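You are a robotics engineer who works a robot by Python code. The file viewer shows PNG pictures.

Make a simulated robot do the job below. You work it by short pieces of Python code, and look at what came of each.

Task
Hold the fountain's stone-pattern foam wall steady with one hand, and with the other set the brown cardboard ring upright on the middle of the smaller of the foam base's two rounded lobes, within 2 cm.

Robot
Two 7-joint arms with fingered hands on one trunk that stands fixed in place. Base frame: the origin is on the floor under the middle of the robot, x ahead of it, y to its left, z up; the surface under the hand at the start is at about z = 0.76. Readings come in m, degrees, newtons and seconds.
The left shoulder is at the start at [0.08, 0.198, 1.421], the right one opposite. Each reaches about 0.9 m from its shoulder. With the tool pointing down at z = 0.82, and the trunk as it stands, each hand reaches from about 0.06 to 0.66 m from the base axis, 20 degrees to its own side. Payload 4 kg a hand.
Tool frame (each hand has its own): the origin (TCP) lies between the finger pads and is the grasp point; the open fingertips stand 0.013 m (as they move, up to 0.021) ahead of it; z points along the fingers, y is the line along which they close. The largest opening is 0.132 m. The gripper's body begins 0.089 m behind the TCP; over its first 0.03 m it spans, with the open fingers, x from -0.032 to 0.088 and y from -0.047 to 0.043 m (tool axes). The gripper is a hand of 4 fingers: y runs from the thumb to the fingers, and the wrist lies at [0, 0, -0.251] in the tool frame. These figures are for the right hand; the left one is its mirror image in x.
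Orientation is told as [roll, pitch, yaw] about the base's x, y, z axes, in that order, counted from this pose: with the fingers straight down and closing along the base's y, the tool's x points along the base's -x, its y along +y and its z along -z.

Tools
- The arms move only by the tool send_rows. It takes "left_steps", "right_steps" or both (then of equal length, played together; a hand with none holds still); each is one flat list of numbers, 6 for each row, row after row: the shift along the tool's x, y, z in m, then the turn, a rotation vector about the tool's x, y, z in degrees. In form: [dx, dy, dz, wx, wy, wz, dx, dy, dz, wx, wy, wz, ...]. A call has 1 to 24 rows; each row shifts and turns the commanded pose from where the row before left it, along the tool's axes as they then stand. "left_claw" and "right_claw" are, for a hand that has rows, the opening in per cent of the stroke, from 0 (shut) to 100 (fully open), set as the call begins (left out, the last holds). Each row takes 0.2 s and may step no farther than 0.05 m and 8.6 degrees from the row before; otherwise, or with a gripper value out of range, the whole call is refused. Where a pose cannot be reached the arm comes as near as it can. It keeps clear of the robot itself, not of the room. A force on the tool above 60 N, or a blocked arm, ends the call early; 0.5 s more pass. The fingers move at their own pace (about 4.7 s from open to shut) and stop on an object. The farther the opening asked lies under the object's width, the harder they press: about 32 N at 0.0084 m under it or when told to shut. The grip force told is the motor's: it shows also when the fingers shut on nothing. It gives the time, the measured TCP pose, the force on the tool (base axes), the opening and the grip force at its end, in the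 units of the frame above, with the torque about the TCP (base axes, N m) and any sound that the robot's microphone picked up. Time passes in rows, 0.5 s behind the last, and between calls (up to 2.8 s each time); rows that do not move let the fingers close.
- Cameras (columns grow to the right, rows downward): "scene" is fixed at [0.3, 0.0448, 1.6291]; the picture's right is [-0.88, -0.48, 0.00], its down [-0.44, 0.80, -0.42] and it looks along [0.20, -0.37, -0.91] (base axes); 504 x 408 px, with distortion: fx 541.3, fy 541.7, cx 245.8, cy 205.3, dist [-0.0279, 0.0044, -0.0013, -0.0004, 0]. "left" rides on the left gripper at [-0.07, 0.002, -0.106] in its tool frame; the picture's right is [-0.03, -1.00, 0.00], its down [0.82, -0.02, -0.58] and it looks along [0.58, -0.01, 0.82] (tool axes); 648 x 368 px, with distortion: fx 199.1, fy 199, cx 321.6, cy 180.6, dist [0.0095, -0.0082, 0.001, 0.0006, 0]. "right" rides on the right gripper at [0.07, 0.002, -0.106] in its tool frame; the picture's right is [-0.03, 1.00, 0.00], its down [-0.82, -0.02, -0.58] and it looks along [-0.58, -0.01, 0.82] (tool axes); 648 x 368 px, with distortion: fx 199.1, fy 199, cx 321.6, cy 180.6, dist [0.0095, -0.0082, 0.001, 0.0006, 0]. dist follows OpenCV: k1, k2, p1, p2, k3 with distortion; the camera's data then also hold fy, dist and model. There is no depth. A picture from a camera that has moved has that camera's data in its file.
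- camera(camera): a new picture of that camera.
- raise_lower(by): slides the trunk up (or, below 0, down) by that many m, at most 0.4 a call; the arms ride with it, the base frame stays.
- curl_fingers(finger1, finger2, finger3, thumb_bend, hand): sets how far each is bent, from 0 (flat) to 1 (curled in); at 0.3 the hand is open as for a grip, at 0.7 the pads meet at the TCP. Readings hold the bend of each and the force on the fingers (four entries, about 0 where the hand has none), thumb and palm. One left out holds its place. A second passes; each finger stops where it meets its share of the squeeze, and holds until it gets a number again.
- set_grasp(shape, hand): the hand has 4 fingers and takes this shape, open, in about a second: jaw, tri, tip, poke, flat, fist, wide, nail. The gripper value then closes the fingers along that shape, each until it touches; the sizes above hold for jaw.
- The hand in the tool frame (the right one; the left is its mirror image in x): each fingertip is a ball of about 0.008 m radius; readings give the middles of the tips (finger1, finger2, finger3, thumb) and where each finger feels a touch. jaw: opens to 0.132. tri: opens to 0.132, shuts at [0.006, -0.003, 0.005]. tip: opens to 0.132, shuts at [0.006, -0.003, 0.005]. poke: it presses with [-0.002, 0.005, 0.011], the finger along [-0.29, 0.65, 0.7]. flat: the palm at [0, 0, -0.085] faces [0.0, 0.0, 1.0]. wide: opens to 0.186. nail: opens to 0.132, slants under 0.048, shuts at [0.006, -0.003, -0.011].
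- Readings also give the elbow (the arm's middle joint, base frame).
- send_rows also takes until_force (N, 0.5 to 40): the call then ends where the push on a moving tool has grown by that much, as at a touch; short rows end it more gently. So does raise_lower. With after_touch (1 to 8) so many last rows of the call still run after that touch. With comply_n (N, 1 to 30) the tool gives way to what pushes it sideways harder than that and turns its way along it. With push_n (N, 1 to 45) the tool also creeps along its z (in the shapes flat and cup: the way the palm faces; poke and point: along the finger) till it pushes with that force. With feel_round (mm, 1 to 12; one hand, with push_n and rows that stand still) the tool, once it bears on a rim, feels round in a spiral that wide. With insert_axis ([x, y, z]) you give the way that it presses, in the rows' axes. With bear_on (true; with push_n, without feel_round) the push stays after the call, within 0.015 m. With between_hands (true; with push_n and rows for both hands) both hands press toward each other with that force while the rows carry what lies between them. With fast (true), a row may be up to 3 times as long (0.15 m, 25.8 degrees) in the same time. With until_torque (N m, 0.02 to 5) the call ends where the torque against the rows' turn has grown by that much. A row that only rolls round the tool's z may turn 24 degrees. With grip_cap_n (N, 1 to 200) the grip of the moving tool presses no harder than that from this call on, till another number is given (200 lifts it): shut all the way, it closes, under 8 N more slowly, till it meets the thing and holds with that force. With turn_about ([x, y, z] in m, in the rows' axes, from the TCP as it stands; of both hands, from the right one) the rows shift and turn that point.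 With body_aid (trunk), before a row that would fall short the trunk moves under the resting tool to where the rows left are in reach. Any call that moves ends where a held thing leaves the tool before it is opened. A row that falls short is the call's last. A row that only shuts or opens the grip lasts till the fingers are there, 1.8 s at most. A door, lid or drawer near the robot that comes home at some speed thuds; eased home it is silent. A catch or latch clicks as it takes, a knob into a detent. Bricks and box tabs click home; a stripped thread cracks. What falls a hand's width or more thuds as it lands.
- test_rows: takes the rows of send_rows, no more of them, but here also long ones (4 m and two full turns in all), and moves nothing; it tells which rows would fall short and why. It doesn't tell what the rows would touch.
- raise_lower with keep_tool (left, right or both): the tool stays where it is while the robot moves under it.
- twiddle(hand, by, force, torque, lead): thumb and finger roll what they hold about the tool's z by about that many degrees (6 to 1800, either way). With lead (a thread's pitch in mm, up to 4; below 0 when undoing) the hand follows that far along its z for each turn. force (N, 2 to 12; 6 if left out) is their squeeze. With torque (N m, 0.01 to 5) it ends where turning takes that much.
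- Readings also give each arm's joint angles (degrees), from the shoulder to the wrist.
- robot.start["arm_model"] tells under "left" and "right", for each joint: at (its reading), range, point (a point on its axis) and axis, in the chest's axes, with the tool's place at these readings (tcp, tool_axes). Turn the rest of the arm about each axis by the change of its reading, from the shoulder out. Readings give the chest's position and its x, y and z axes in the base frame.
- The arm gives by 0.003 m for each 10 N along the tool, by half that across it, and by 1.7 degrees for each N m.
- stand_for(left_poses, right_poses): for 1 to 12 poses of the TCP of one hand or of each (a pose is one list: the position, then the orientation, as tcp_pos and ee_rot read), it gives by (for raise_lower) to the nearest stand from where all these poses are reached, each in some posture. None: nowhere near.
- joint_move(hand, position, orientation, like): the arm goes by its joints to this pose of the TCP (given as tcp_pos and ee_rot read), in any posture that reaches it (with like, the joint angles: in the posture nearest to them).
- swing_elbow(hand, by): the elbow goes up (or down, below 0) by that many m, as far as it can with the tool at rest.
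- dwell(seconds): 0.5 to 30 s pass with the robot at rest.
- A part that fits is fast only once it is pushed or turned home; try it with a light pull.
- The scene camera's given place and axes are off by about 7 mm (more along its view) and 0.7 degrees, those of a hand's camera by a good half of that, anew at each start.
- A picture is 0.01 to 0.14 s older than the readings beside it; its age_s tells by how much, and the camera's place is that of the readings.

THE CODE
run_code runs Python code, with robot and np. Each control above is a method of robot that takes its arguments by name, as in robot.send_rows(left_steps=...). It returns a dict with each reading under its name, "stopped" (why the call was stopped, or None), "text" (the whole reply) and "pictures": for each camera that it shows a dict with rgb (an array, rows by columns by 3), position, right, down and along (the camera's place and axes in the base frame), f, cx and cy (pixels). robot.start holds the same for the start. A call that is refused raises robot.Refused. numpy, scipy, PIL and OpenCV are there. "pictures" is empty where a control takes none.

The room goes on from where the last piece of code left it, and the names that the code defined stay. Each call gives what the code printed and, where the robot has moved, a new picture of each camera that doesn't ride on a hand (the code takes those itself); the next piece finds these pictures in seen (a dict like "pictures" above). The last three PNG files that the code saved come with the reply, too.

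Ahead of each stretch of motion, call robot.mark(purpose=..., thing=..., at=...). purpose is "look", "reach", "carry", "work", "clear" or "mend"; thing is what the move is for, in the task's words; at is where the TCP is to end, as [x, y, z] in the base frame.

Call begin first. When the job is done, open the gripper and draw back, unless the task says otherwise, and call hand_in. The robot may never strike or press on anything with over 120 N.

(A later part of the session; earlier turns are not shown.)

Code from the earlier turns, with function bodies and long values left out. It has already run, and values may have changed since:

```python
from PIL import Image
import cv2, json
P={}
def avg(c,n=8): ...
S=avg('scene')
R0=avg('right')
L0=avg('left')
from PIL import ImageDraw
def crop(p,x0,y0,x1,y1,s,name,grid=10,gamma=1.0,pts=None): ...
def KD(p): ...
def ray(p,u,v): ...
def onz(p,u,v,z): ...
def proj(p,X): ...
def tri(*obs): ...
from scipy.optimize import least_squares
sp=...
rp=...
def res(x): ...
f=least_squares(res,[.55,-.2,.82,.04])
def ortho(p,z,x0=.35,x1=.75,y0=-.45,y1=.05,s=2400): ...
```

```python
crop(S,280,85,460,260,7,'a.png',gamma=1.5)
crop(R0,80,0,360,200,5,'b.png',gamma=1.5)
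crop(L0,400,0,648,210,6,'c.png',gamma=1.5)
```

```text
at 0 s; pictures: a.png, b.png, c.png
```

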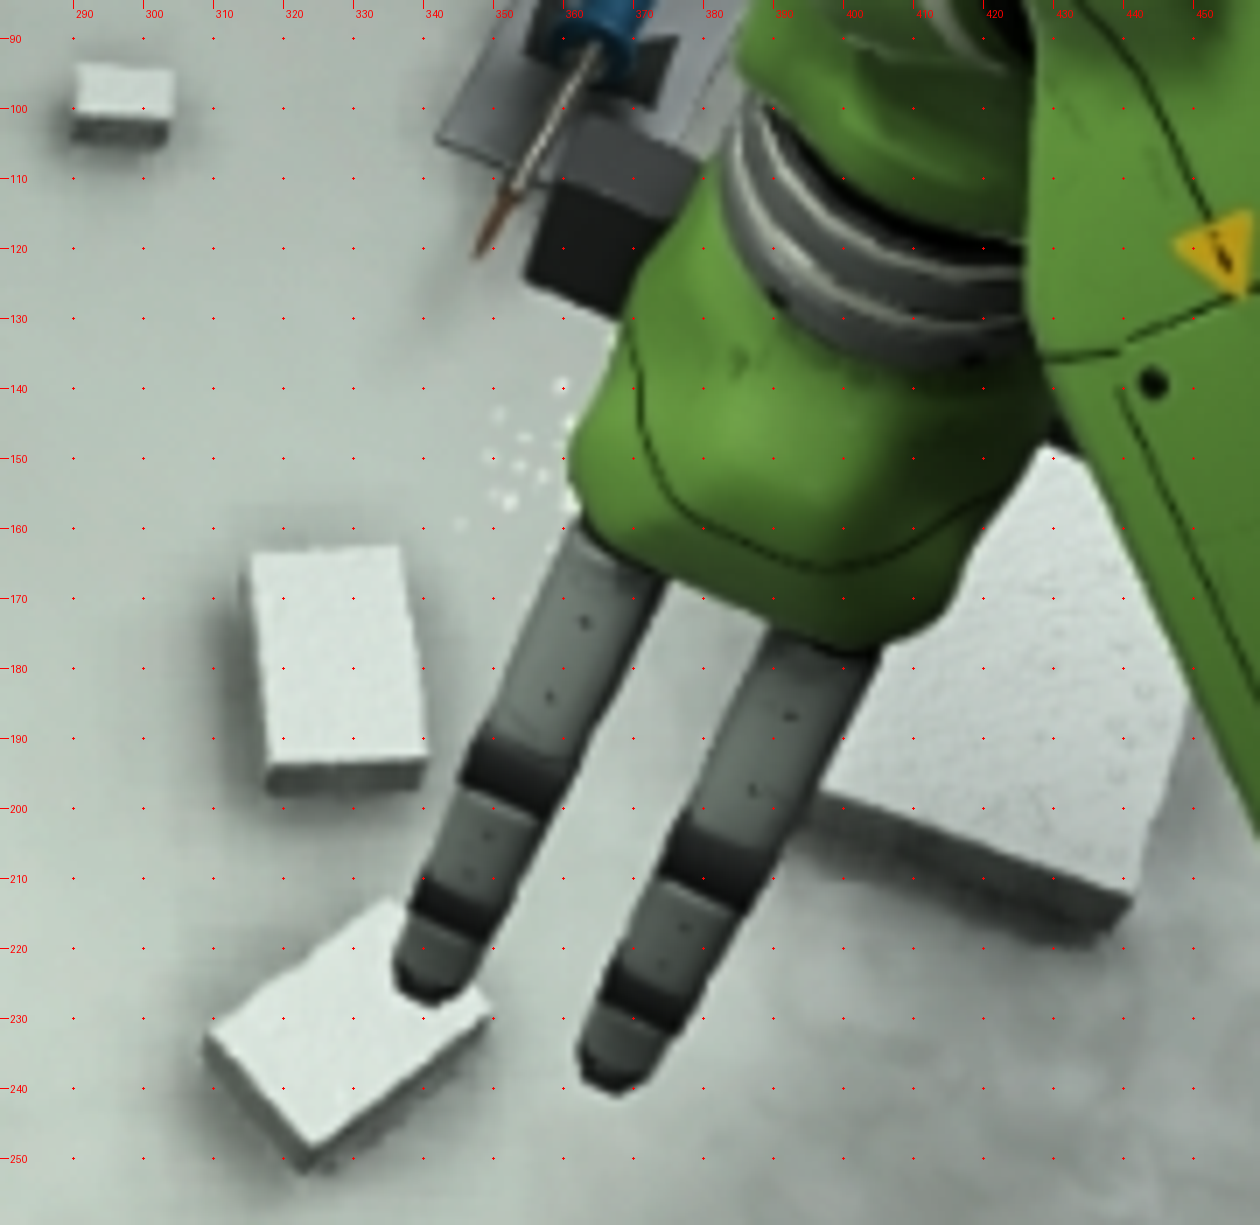

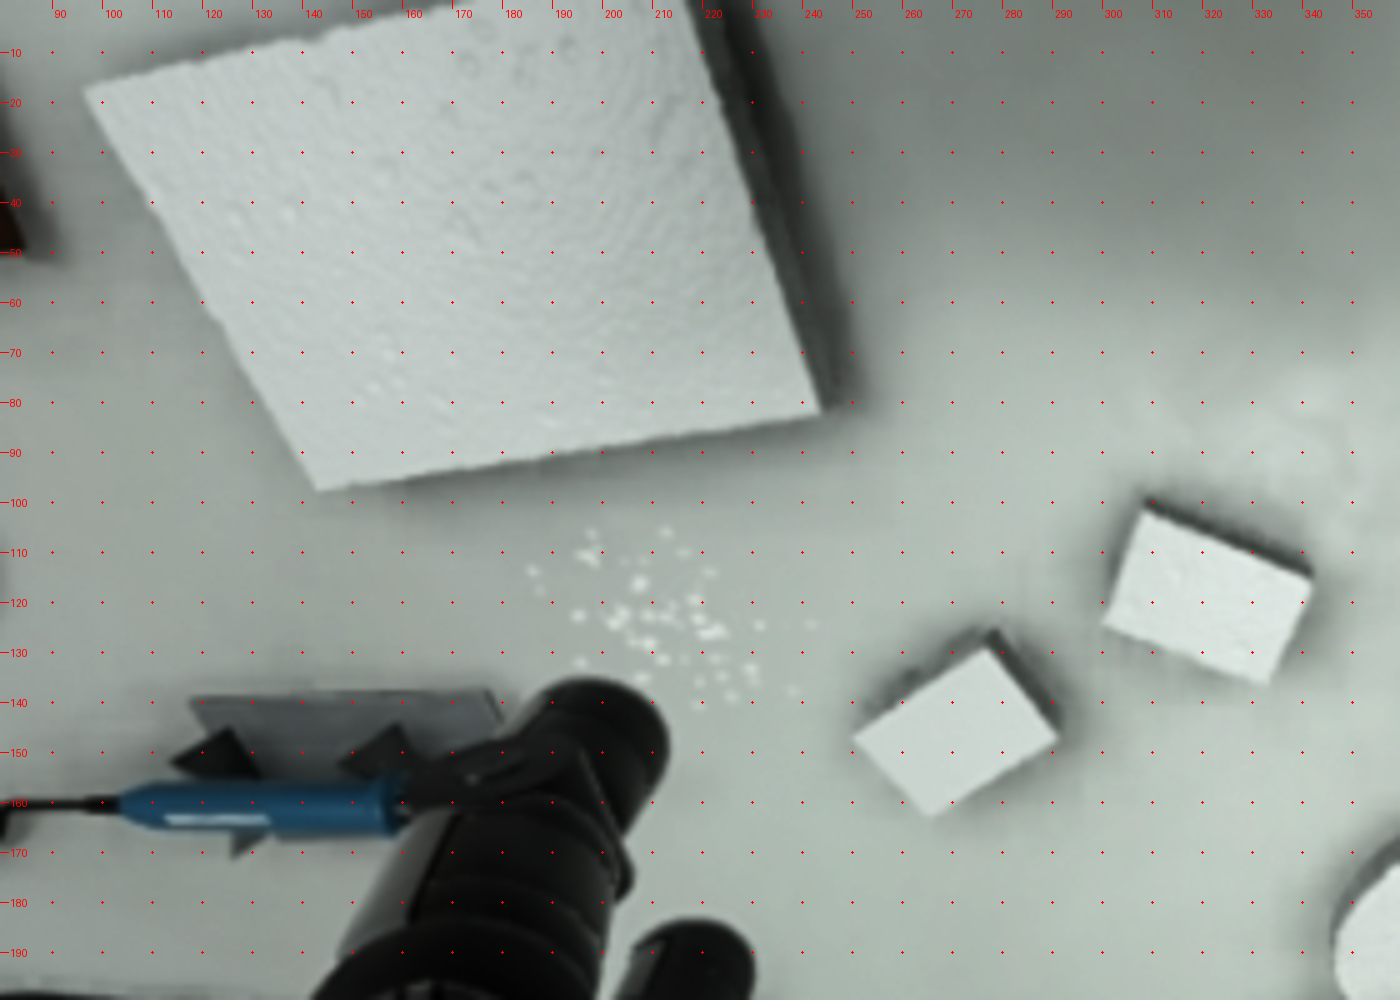

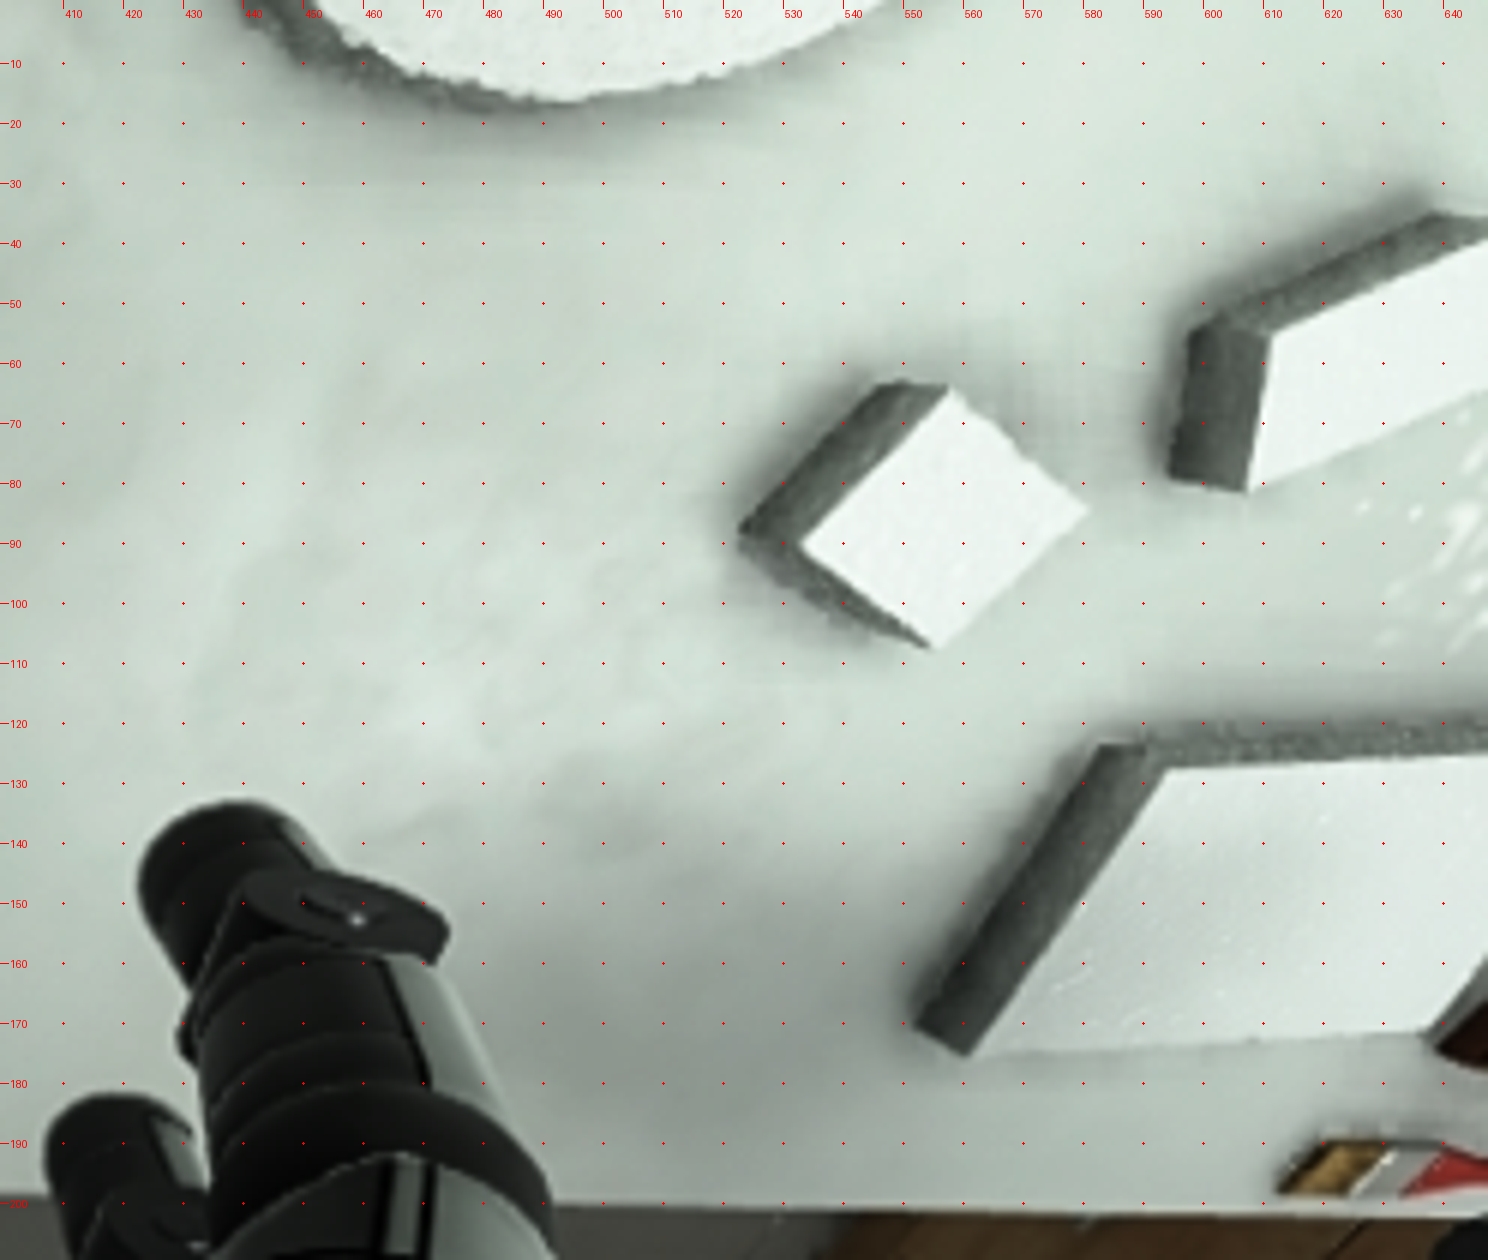

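```python
from scipy.spatial.transform import Rotation as Rot
R_DOWN=np.diag([-1.,1,-1])
def Rof(rpy): return Rot.from_euler('xyz',rpy,degrees=True).as_matrix()@R_DOWN
def rpyof(R): return Rot.from_matrix(R@R_DOWN.T).as_euler('xyz',degrees=True)
st=robot.start
def tips(r,h): return np.array(r[h+'_tcp_pos'])+np.array(r[h+'_fingertips'])@Rof(r[h+'_ee_rot']).T
print(proj(S,tips(st,'right')));print(proj(R0,tips(st,'right')));print(proj(L0,tips(st,'left')))
def corr(p,c):
    q=dict(p);A=np.stack([p['right'],p['down'],p['along']],1)
    q['position']=np.array(p['position'])+A@c[:3];B=A@Rot.from_rotvec(c[3:]).as_matrix()
    q['right'],q['down'],q['along']=B.T;return q
IM={'S':(S,0),'R0':(R0,1),'L0':(L0,2)}
F={'A1':dict(S=(309,232.3),R0=(333.3,136.5),L0=(557.8,64)),
'A2':dict(S=(324.3,248.3),R0=(342,116.5),L0=(533,90)),
'A3':dict(S=(349.8,229.5),R0=(308.3,101.8),L0=(555.3,107.7)),
'A4':dict(S=(334.8,212.7),R0=(300,124),L0=(581,84.3)),
'B1':dict(S=(318,193.5),R0=(291.3,147),L0=(611.5,55)),
'B2':dict(S=(340.5,192.5),R0=(276.5,129),L0=(607.5,81.3)),
'B3':dict(S=(336.5,162.3),R0=(250,147)),
'B4':dict(S=(315.3,163.7),R0=(265.5,163)),
'C1':dict(S=(441.3,213),L0=(560.5,175.5)),
'C2':dict(R0=(243.7,82),L0=(594,127.7)),
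'C3':dict(R0=(96.3,17.3),L0=(636.5,171.3)),
'notch':dict(S=(209.5,219),R0=(359.5,205.5)),
'roofR':dict(S=(152,215.5),R0=(499,321.5)),
'roofL':dict(S=(116.3,281.2),R0=(546,318))}
tr=tips(st,'right');tl=tips(st,'left')
KN=[('S',tr[0],(367.5,235),1.2),('S',tr[1],(341.3,222),1.2)]
def BA():
    names=list(F);X0=np.array([tri(*[(IM[k][0],*uv) for k,uv in F[n].items()])[0] for n in names])
    sig=np.array([[.005,.005,.008]+[np.radians(.5)]*3,[.0025]*3+[np.radians(.3)]*3,[.0025]*3+[np.radians(.3)]*3])
    def res(x):
        c=x[:18].reshape(3,6);X=x[18:].reshape(-1,3);Q={k:corr(p,c[i]) for k,(p,i) in IM.items()};r=list((c/sig).ravel())
        for n,Xi in zip(names,X):
            for k,uv in F[n].items(): r+=list((proj(Q[k],Xi)[0]-uv)/.6)
        for k,Xi,uv,s in KN: r+=list((proj(Q[k],Xi)[0]-uv)/s)
        for g in 'ABC':
            z=[Xi[2] for n,Xi in zip(names,X) if n[0]==g]; r+=list((np.array(z)-np.mean(z))/.001)
        return np.array(r)
    f=least_squares(res,np.r_[np.zeros(18),X0.ravel()],x_scale=.01,loss='soft_l1')
    c=f.x[:18].reshape(3,6);print(c[:,:3],np.degrees(c[:,3:]),'rms',np.sqrt(np.mean(f.fun**2)),np.abs(f.fun).max())
    return c,dict(zip(names,f.x[18:].reshape(-1,3)))
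C,XP=BA()
for k,v in XP.items():print(k,v)
Sc,Rc,Lc=corr(S,C[0]),corr(R0,C[1]),corr(L0,C[2])
crop(R0,150,110,490,240,4,'a.png',gamma=.6,pts=[((255,0,0),proj(R0,tr)),((0,255,0),proj(Rc,tr))],grid=20)
crop(L0,150,110,490,240,4,'b.png',gamma=.6,pts=[((255,0,0),proj(L0,tl)),((0,255,0),proj(Lc,tl))],grid=20)
print(proj(Sc,tr),proj(Rc,tr),proj(Lc,tl))
```

```text
[[373.8852 224.596 ]
 [348.0913 212.2606]
 [391.6968 127.4364]
 [415.8972 138.3865]]
[[447.7017 143.9459]
 [429.9869 191.6894]
 [219.3084 195.3817]
 [200.7764 149.3667]]
[[196.5594 141.1042]
 [214.3537 189.9956]
 [425.5669 192.2831]
 [444.4272 146.5618]]
[[ 0.0031 -0.0052  0.0013]
 [-0.0018  0.0002 -0.0009]
 [ 0.0006 -0.0001 -0.0005]] [[ 0.6129  0.4334  0.1536]
 [ 0.0131 -0.0451  0.1259]
 [-0.0341  0.4449 -0.1103]] rms 3.1967372626978947 31.885162225382402
A1 [ 0.3708 -0.3291  0.7722]
A2 [ 0.3353 -0.3148  0.7722]
A3 [ 0.3111 -0.368   0.7721]
A4 [ 0.3468 -0.3846  0.7721]
B1 [ 0.3883 -0.4041  0.7718]
B2 [ 0.3541 -0.4253  0.7719]
B3 [ 0.3862 -0.4782  0.7719]
B4 [ 0.4193 -0.4567  0.772 ]
C1 [ 0.1817 -0.4744  0.7702]
C2 [ 0.2809 -0.4633  0.7704]
C3 [ 0.1974 -0.6355  0.7702]
notch [ 0.5335 -0.2697  0.771 ]
roofR [ 0.524  -0.1346  0.9984]
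roofL [ 0.5321 -0.0638  0.9921]
[[367.5593 234.1268]
 [341.7428 221.8156]
 [385.0243 136.6634]
 [409.1858 147.5729]] [[449.8064 143.5724]
 [432.0073 191.0826]
 [222.6461 195.2019]
 [204.7186 149.5218]] [[193.9433 140.8764]
 [211.8373 189.8273]
 [422.3901 192.4173]
 [440.9087 147.1337]]
at 0 s; pictures: a.png, b.png
```

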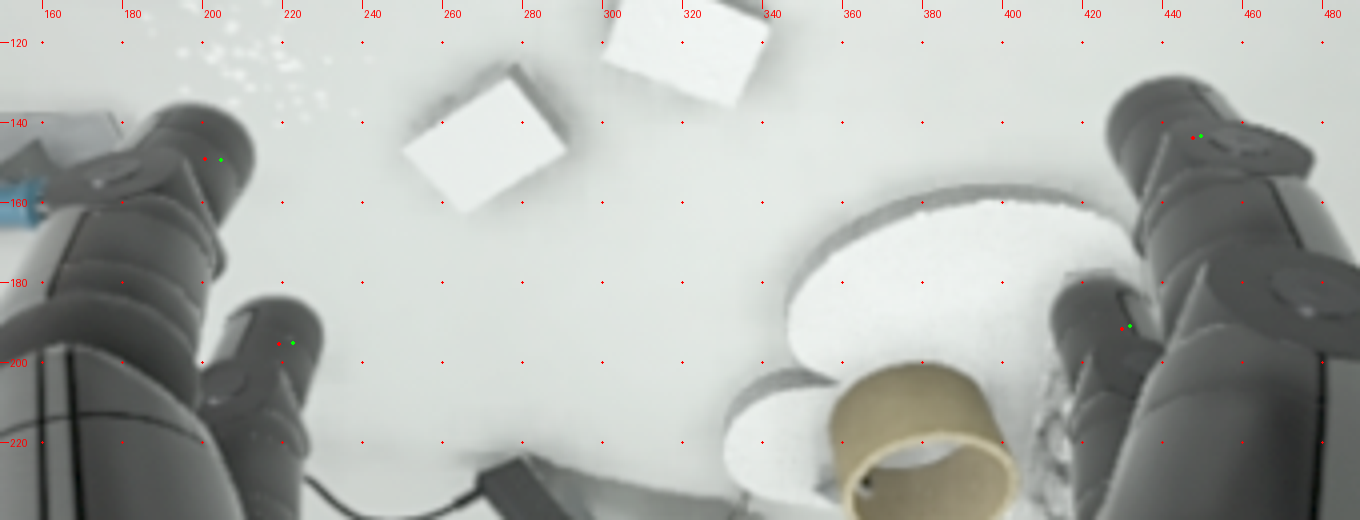

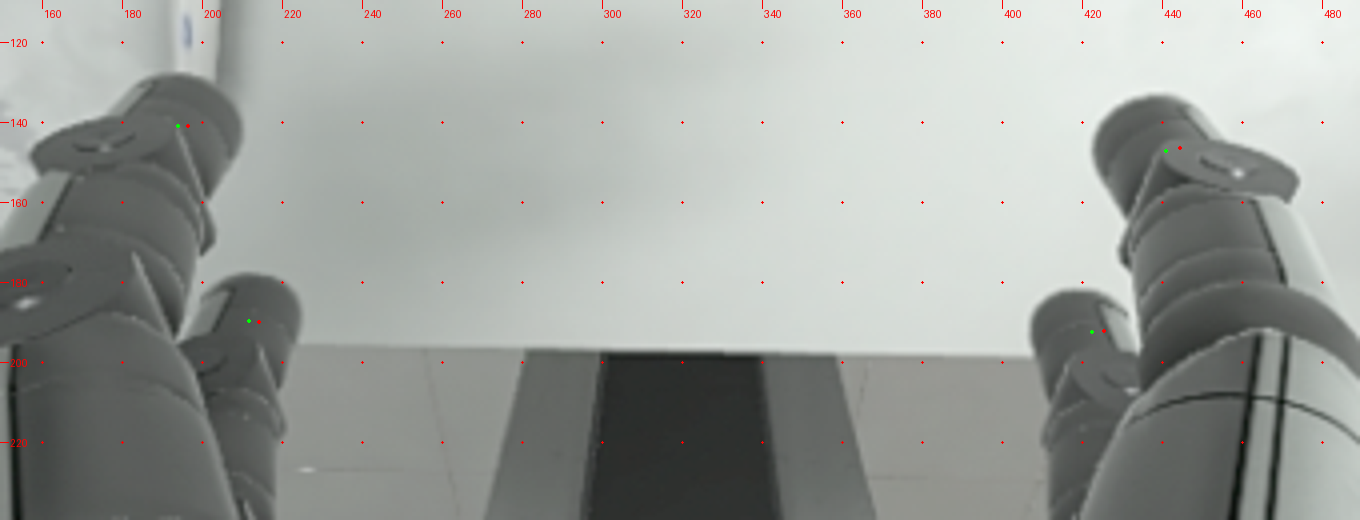

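```python
F.pop('roofR')
KN+= [('R0',tr[i],uv,1.5) for i,uv in enumerate([(443.2,143.5),(426.5,190),(216.5,195),(196.3,149.5)])]
KN+= [('L0',tl[i],uv,1.5) for i,uv in enumerate([(193,142),(210.5,189.5),(421.5,193),(440,147.5)])]
C,XP=BA()
for k,v in XP.items():print(k,v)
Sc,Rc,Lc=corr(S,C[0]),corr(R0,C[1]),corr(L0,C[2])
def res(x):
    return [np.linalg.norm(onz(p,*q,x[2])[:2]-x[:2])-x[3] for p,qq in((Sc,sp),(Rc,rp)) for q in qq]
f=least_squares(res,[.55,-.2,.82,.04]);print('ring',f.x,np.abs(f.fun).max())
zb=XP['notch'][2]
print('wall base',onz(Sc,208,301.5,zb),onz(Sc,128,268,zb),onz(Sc,216,288,zb))
print(' ring bottom',onz(Sc,184,209,zb),onz(Rc,379,200,zb),onz(Rc,356.7,216,zb))
for z in (.92,.94,.96,.98,1.): print(z,onz(Sc,201.5,259.5,z),onz(Sc,209,244.5,z),onz(Sc,145.5,236.5,z),onz(Sc,153.5,221.5,z))
for n,uv in dict(a=(89,190.5),b=(152,215.5),c=(116.3,281.2),d=(51,252.5)).items(): print(n,onz(Sc,*uv,XP['roofL'][2]))
print('alt',tri((Sc,201.5,259.5),(Rc,546,318)),tri((Sc,209,244.5),(Rc,499,321.5)),tri((Sc,152,215.5),(Rc,499,321.5)))
ortho(Sc,zb).save('a.png');ortho(Rc,zb).save('b.png')
```

```text
[[ 0.0057 -0.0101  0.0022]
 [ 0.0025  0.0002 -0.0003]
 [ 0.0015 -0.0006 -0.0004]] [[ 0.1764  0.2233  0.1524]
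 [-0.0833 -0.0658  0.1604]
 [-0.1254  0.3383 -0.0771]] rms 0.37638276447377794 2.0288677320924178
A1 [ 0.3703 -0.3252  0.7758]
A2 [ 0.3352 -0.3111  0.7757]
A3 [ 0.3112 -0.3637  0.7756]
A4 [ 0.3465 -0.38    0.7756]
B1 [ 0.3876 -0.3994  0.7751]
B2 [ 0.3537 -0.4203  0.7752]
B3 [ 0.3856 -0.4727  0.7751]
B4 [ 0.4185 -0.4515  0.7752]
C1 [ 0.1828 -0.4694  0.7733]
C2 [ 0.2814 -0.4578  0.7737]
C3 [ 0.1986 -0.6279  0.7734]
notch [ 0.5322 -0.2663  0.7736]
roofL [ 0.5307 -0.0629  0.9934]
ring [ 0.5616 -0.2266  0.8263  0.0447] 0.0022422274588592417
wall base [ 0.461  -0.1392  0.7736] [ 0.6061 -0.1244  0.7736] [ 0.4609 -0.1649  0.7736]
 ring bottom [ 0.5805 -0.2611  0.7736] [ 0.5179 -0.2261  0.7736] [ 0.5649 -0.2703  0.7736]
0.92 [ 0.4713 -0.1568  0.92  ] [ 0.4734 -0.1809  0.92  ] [ 0.5581 -0.1483  0.92  ] [ 0.5607 -0.1732  0.92  ]
0.94 [ 0.4665 -0.1514  0.94  ] [ 0.4685 -0.1749  0.94  ] [ 0.5509 -0.1432  0.94  ] [ 0.5534 -0.1674  0.94  ]
0.96 [ 0.4617 -0.1461  0.96  ] [ 0.4636 -0.1689  0.96  ] [ 0.5436 -0.1381  0.96  ] [ 0.546  -0.1616  0.96  ]
0.98 [ 0.4569 -0.1407  0.98  ] [ 0.4587 -0.1629  0.98  ] [ 0.5364 -0.133   0.98  ] [ 0.5387 -0.1558  0.98  ]
1.0 [ 0.452  -0.1354  1.    ] [ 0.4539 -0.1568  1.    ] [ 0.5291 -0.1279  1.    ] [ 0.5314 -0.15    1.    ]
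a [ 0.6325 -0.1485  0.9934]
b [ 0.54   -0.158   0.9934]
c [ 0.5308 -0.063   0.9934]
d [ 0.6237 -0.0544  0.9934]
alt (array([ 0.4504, -0.133 ,  1.0194]), [np.float64(0.0038210536812869258), np.float64(0.003821053681286787)]) (array([ 0.4594, -0.1627,  1.013 ]), [np.float64(0.012282911467474632), np.float64(0.01228291146747453)]) (array([ 0.5249, -0.1439,  1.0061]), [np.float64(0.01319309531470937), np.float64(0.013193095314709188)])
at 0 s; pictures: a.png, b.png
```

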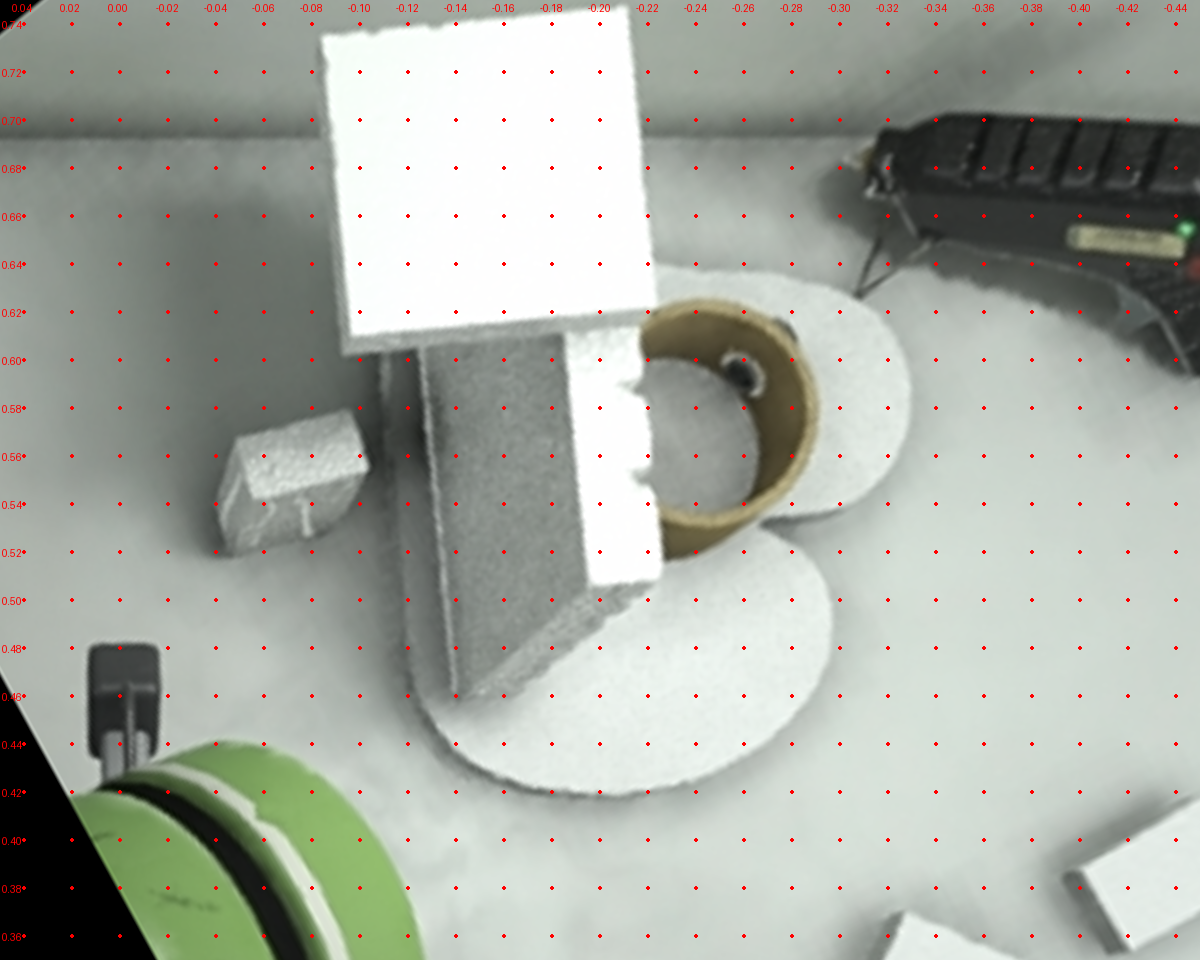

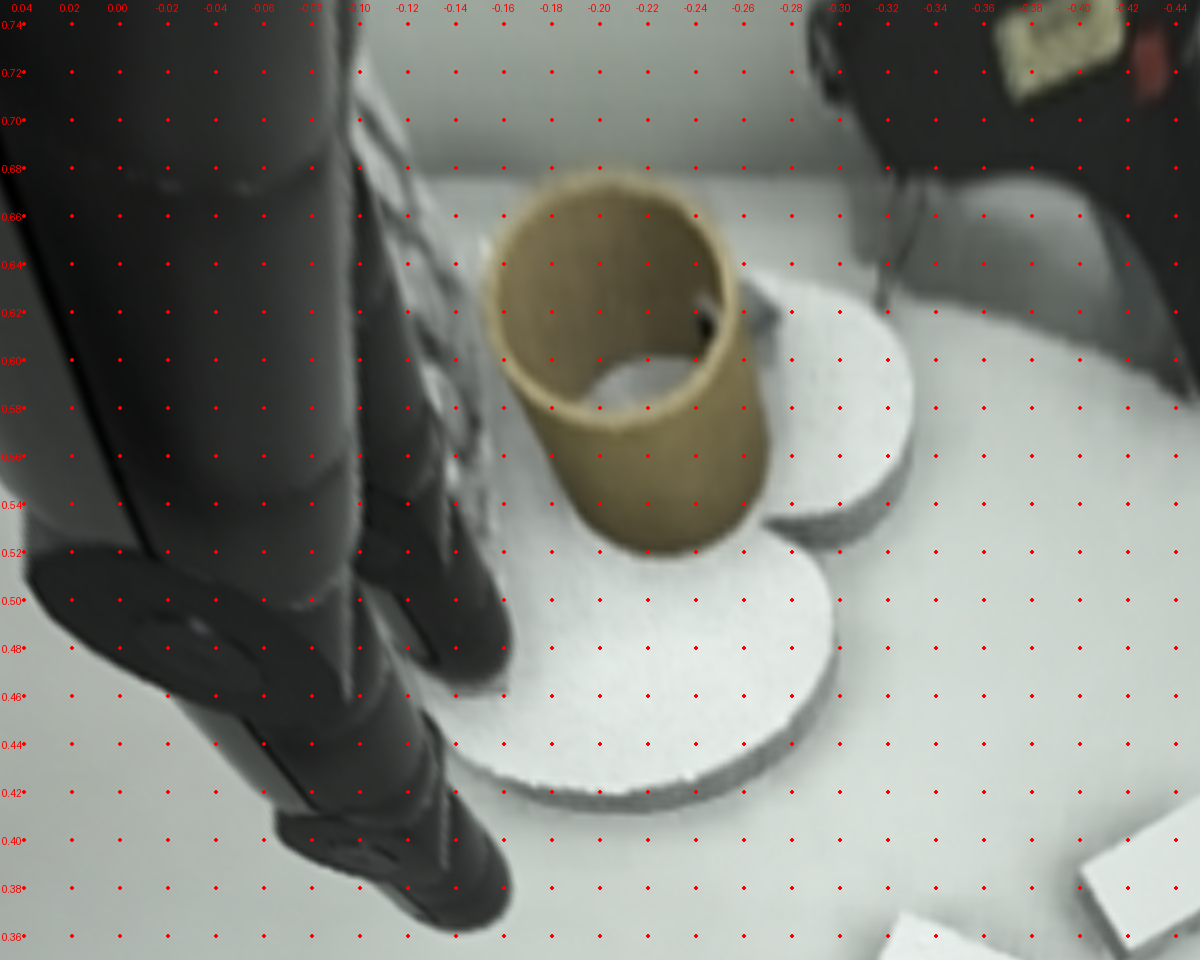

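```python
crop(S,130,60,250,190,8,'a.png',gamma=.6)
crop(R0,245,210,365,300,9,'b.png',gamma=.6)
print('led',tri((Sc,201.5,115.5),(Rc,302.7,268.7)))
print('red',tri((Sc,210.3,116.3),(Rc,295,258.5)))
print('foot',tri((Sc,175.5,177),(Rc,336,232)))
lob=[(151,203),(156,196),(160,190.5),(165,185.3),(170,181),(180,175.5),(190,174.2),(200,176.5),(207,181),(212,186.5),(215.5,193),(216.3,200),(214.5,207),(211.5,213)]
LP=np.array([onz(Sc,*q,zb)[:2] for q in lob]);print(LP)
lob2=[(357,206.2),(350,206.5),(343,208),(337,211),(332.5,216),(330.5,222),(332,228),(336,232),(343,234.7),(350,235.7)]
LP2=np.array([onz(Rc,*q,zb)[:2] for q in lob2]);print(LP2)
for pts in (LP[3:],LP2,np.r_[LP[3:],LP2]):
    f=least_squares(lambda x:np.linalg.norm(pts-x[:2],axis=1)-x[2],[.58,-.28,.05]);print(f.x,np.abs(f.fun).max())
a=np.radians(5.8);U=np.array([[np.cos(a),np.sin(a)],[-np.sin(a),np.cos(a)]])
for pts in (LP[1:],LP2):
    f=least_squares(lambda x:(np.linalg.norm((pts-x[:2])@U.T/x[2:],axis=1)-1)*.05,[.58,-.28,.05,.06]);print('ell',f.x,np.abs(f.fun).max())
am=robot.start['arm_model'];ch=np.array(st['chest position'])
pp=[ch+np.array(q) for h in('left','right') for q in am[h]['point'][3:]]
crop(S,0,0,504,408,3,'c.png',grid=0,pts=[((255,0,0),proj(Sc,np.array(pp)))]);print(proj(Sc,np.array(pp)))
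```

```text
led (array([ 0.6132, -0.3902,  0.8704]), [np.float64(0.000429706203303072), np.float64(0.0004297062033029384)])
red (array([ 0.6073, -0.4072,  0.8507]), [np.float64(0.0006641533682542492), np.float64(0.0006641533682542461)])
foot (array([ 0.633 , -0.3147,  0.7599]), [np.float64(0.0016613112441772658), np.float64(0.001661311244177214)])
[[ 0.6373 -0.2433]
 [ 0.637  -0.259 ]
 [ 0.6366 -0.2715]
 [ 0.6343 -0.2845]
 [ 0.6311 -0.2961]
 [ 0.6212 -0.3142]
 [ 0.6069 -0.325 ]
 [ 0.5887 -0.3296]
 [ 0.5731 -0.3278]
 [ 0.5598 -0.3226]
 [ 0.5479 -0.3144]
 [ 0.5398 -0.3032]
 [ 0.5358 -0.29  ]
 [ 0.5347 -0.2775]]
[[ 0.5346 -0.2719]
 [ 0.5351 -0.2872]
 [ 0.5391 -0.3024]
 [ 0.5479 -0.3156]
 [ 0.5633 -0.3256]
 [ 0.5829 -0.3302]
 [ 0.6037 -0.3267]
 [ 0.6184 -0.3169]
 [ 0.6289 -0.2995]
 [ 0.6332 -0.282 ]]
[ 0.5845 -0.2798  0.0499] 0.000612908603899065
[ 0.5837 -0.281   0.0495] 0.0005967119851726099
[ 0.5841 -0.2804  0.0497] 0.0010013959749428786
ell [ 0.5842 -0.2696  0.0523  0.0607] 0.0019764428524922995
ell [ 0.5836 -0.2801  0.0495  0.0506] 0.0005056899013763383
[[417.0846 864.3142]
 [345.0542 684.1573]
 [237.7197 410.6885]
 [238.7641 417.3184]
 [603.2272 360.0906]
 [530.7961 258.6189]
 [439.7381  54.4086]
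 [417.7516 100.1246]]
at 0 s; pictures: a.png, b.png, c.png
```

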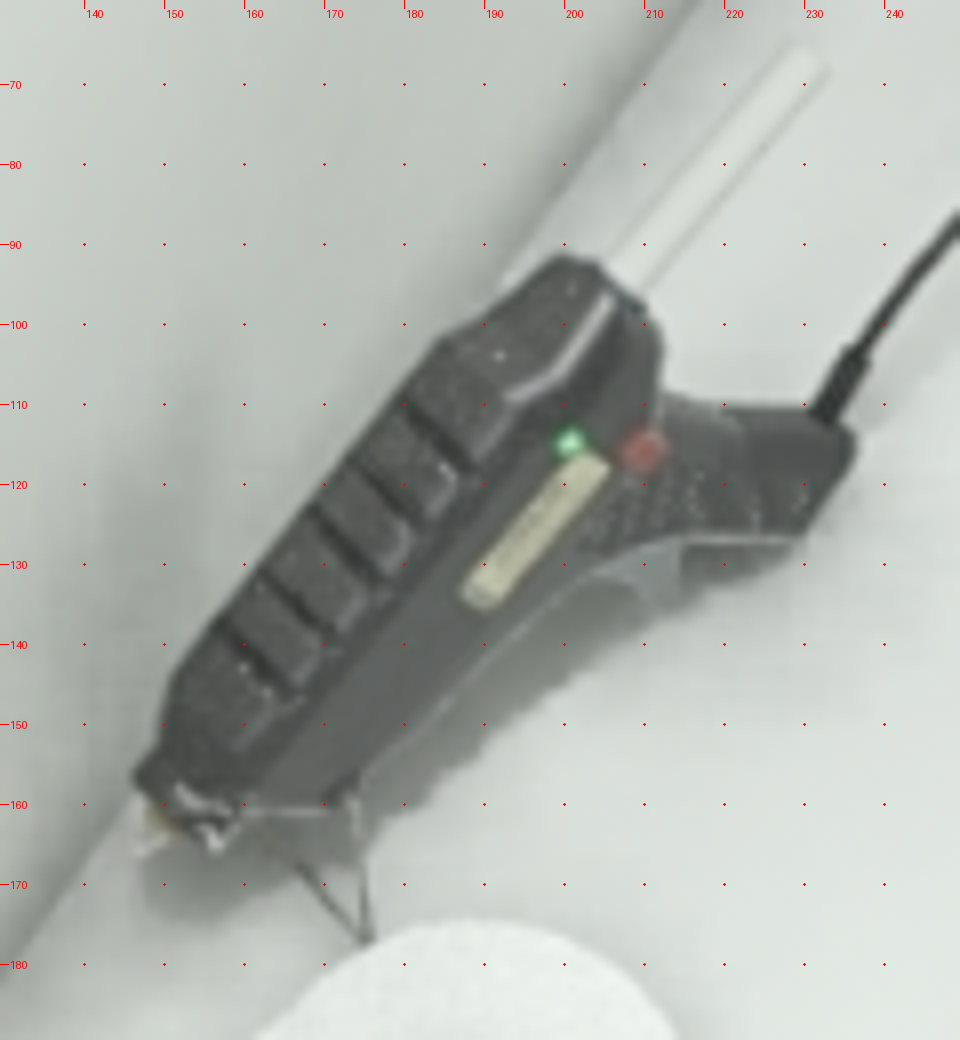

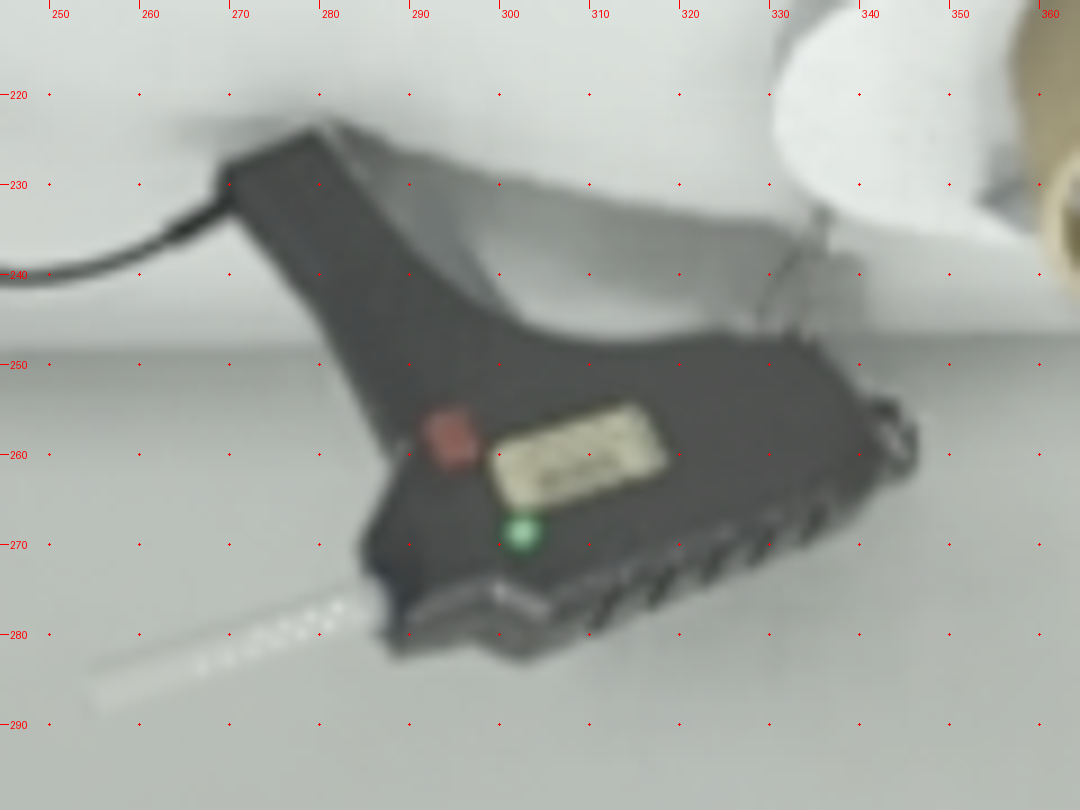

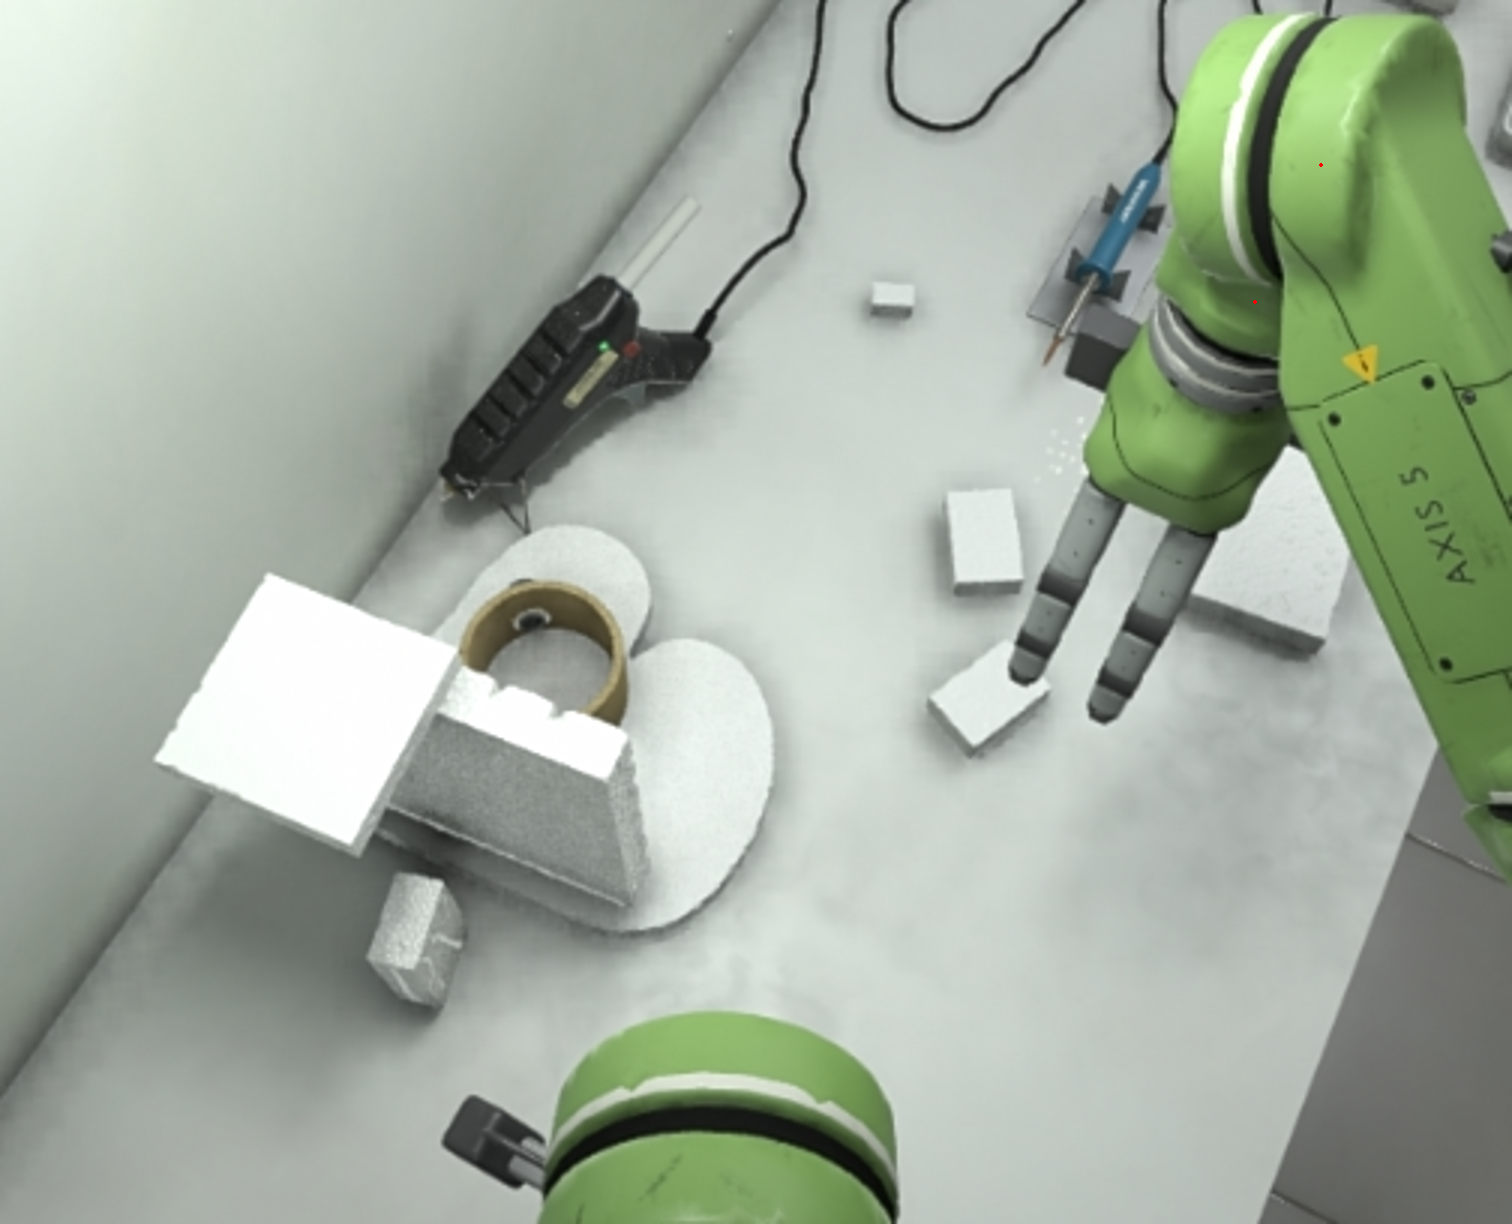

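```python
from scipy.spatial.transform import Slerp
from scipy.interpolate import CubicSpline
last=dict(st)
def pose(h,r=None):
    r=r or last; return np.array(r[h+'_tcp_pos'],float),Rof(r[h+'_ee_rot'])
def torows(p,R,Ps,Rs):
    out=[]
    for q,Q in zip(Ps,Rs):
        out+=list(R.T@(q-p))+list(Rot.from_matrix(R.T@Q).as_rotvec(degrees=True));p,R=q,Q
    return [float(x) for x in out]
def bez(ctrl,t):
    c=np.array(ctrl,float)
    while len(c)>1:c=(1-t)*c[:-1]+t*c[1:]
    return c[0]
def curve(p,R,ctrl,R1,n,ease=.6):
    t=np.arange(1,n+1)/n;s=(1-ease)*t+ease*(3*t*t-2*t**3)
    sl=Slerp([0,1],Rot.from_matrix([R,R1]))
    return [bez([p]+list(ctrl),x) for x in s],[sl(min(x,1)).as_matrix() for x in s]
def rows(h,ctrl,R1,n):
    p,R=pose(h);return torows(p,R,*curve(p,R,ctrl,R1,n))
def show(r,keys=('tcp_pos','ee_rot','ft_force','torque','grip_width','grasp_force','finger forces','joint angles','elbow')):
    global last;last={**last,**r}
    print('stopped',r['stopped'],'t',r.get('time_s'),'chest',r.get('chest position'))
    for h in('left','right'):print(h,{k:r.get(h+'_'+k) for k in keys})
    print([l for l in r['text'].split('\n') if not l.startswith(('left_','right_','chest','time','trunk'))])
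wa=5.8;wd=np.array([np.cos(np.radians(wa)),np.sin(np.radians(wa)),0])
W0=np.array([.4622,-.1525,0])
RL=Rof([0,-70,wa]);print(RL)
GL=W0+wd*.025+[0,0,.885];PL=GL-RL[:,2]*.065
th=-108;RR=Rof([0,0,th+90]);RC=np.array([.5616,-.2266,0])
GR=RC+.039*np.array([np.cos(np.radians(th)),np.sin(np.radians(th)),0])+[0,0,.815];PR=GR+[-.01,-.012,.07]
TR=np.array([.563,-.313,.83])
pl,Rl=pose('left');pr,Rr=pose('right')
a=curve(pl,Rl,[[.33,-.12,.96],PL],RL,16);b=curve(pr,Rr,[[.48,-.32,.99],PR],RR,16)
lr=torows(pl,Rl,a[0]+[GL]*3,a[1]+[RL]*3);rr=torows(pr,Rr,b[0]+[PR,GR,TR],b[1]+[RR,RR,Rof([0,0,-33])])
print(robot.test_rows(left_steps=lr,right_steps=rr)['text'])
print(robot.stand_for(left_poses=[list(GL)+[0,-70,wa],list(PL)+[0,-70,wa]],right_poses=[list(GR)+[0,0,th+90]])['text'])
print(GL,PL,GR)
```

```text
[[-0.3403 -0.1011  0.9349]
 [-0.0346  0.9949  0.095 ]
 [-0.9397  0.     -0.342 ]]
left hand would fall short: row 10, 11 (row 10: the arm would meet the other arm; short by 0.012 m and 4.0 degrees; another posture of the arm reaches the last pose; with body_aid the robot looks for a place from which the rows are in reach)
right hand would fall short: row 10 (row 10: the arm would meet the other arm; short by 0.004 m and 0.0 degrees; another posture of the arm reaches the last pose; with body_aid the robot looks for a place from which the rows are in reach)
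left fingertips at the last pose, as now bent (base frame): [[0.489, -0.075, 0.901], [0.477, -0.076, 0.867], [0.492, -0.223, 0.867], [0.504, -0.222, 0.901]]
right fingertips at the last pose, as now bent (base frame): [[0.587, -0.241, 0.824], [0.617, -0.26, 0.824], [0.537, -0.385, 0.824], [0.506, -0.365, 0.824]]
by: -0.3
[ 0.4871 -0.15    0.885 ] [ 0.4263 -0.1561  0.9072] [ 0.5495 -0.2637  0.815 ]
at 0 s; pictures: scene
```

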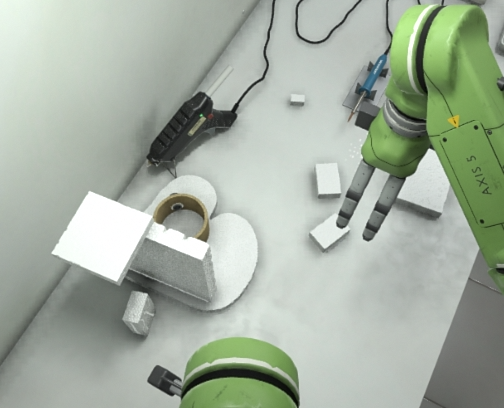

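```python
def curve2(p,R,ctrl,R1,n,rot_end=1.0,ease=.6):
    t=np.arange(1,n+1)/n;e=lambda t:(1-ease)*t+ease*(3*t*t-2*t**3)
    sl=Slerp([0,1],Rot.from_matrix([R,R1]))
    return [bez([p]+list(ctrl),x) for x in e(t)],[sl(min(x,1)).as_matrix() for x in e(np.minimum(t/rot_end,1))]
def tst(lr,rr):
    t=robot.test_rows(left_steps=lr,right_steps=rr)['text'];return ' | '.join(l[:150] for l in t.split('\n') if 'fingertips' not in l)
for pitch,z in ((70,.885),(75,.875),(80,.875),(70,.86),(80,.9)):
    RL=Rof([0,-pitch,wa]);GL=W0+wd*.025+[0,0,z];PL=GL-wd*.06
    a=curve2(pl,Rl,[[.37,0,.93],[.40,-.08,z],PL],RL,16,.8);b=curve2(pr,Rr,[[.48,-.33,1.0],PR],RR,16)
    print(pitch,z,tst(torows(pl,Rl,a[0]+[GL]*3,a[1]+[RL]*3),torows(pr,Rr,b[0]+[PR,GR,TR],b[1]+[RR,RR,Rof([0,0,-33])])))
    for d in ([0,0,.015],[0,-.015,0],[0,0,-.015]):
        print('   margin',d,tst(torows(pl,Rl,a[0]+[GL]*2+[GL+np.array(d)*k for k in range(1,6)],a[1]+[RL]*7),torows(pr,Rr,b[0]+[PR]+[GR]*6,b[1]+[RR]*7)))
```

```text
70 0.885 every row is in reach
   margin [0, 0, 0.015] left hand would fall short: row 23 (row 23: the arm would meet the other arm; short by 0.007 m and 0.0 degrees; another posture of the arm reaches the
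   margin [0, -0.015, 0] left hand would fall short: row 23 (row 23: the arm is stretched; short by 0.012 m and 0.0 degrees; the last pose is in reach with the trunk moved by 
   margin [0, 0, -0.015] left hand would fall short: row 22, 23 (row 22: the arm is stretched; short by 0.006 m and 0.0 degrees; the last pose is in reach with the trunk moved
75 0.875 every row is in reach
   margin [0, 0, 0.015] every row is in reach
   margin [0, -0.015, 0] left hand would fall short: row 21, 22, 23 (row 21: the arm is stretched; short by 0.015 m and 0.0 degrees; the last pose is in reach with the trunk m
   margin [0, 0, -0.015] left hand would fall short: row 20, 21, 22, 23 (row 20: the arm is stretched; short by 0.006 m and 0.0 degrees; the last pose is in reach with the tru
80 0.875 every row is in reach
   margin [0, 0, 0.015] every row is in reach
   margin [0, -0.015, 0] left hand would fall short: row 19, 20, 21, 22, 23 (row 19: the arm is stretched; short by 0.008 m and 0.0 degrees; the last pose is in reach with the
   margin [0, 0, -0.015] left hand would fall short: row 19, 20, 21, 22, 23 (row 19: the arm is stretched; short by 0.01 m and 0.0 degrees; the last pose is in reach with the 
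70 0.86 every row is in reach
   margin [0, 0, 0.015] every row is in reach
   margin [0, -0.015, 0] left hand would fall short: row 21, 22, 23 (row 21: the arm is stretched; short by 0.009 m and 0.0 degrees; the last pose is in reach with the trunk m
   margin [0, 0, -0.015] left hand would fall short: row 21, 22, 23 (row 21: the arm is stretched; short by 0.016 m and 0.0 degrees; the last pose is in reach with the trunk m
80 0.9 every row is in reach
   margin [0, 0, 0.015] every row is in reach
   margin [0, -0.015, 0] left hand would fall short: row 21, 22, 23 (row 21: the arm is stretched; short by 0.009 m and 0.0 degrees; the last pose is in reach with the trunk m
   margin [0, 0, -0.015] left hand would fall short: row 21, 22, 23 (row 21: the arm is stretched; short by 0.016 m and 0.0 degrees; the last pose is in reach with the trunk m
at 0 s; pictures: scene
```

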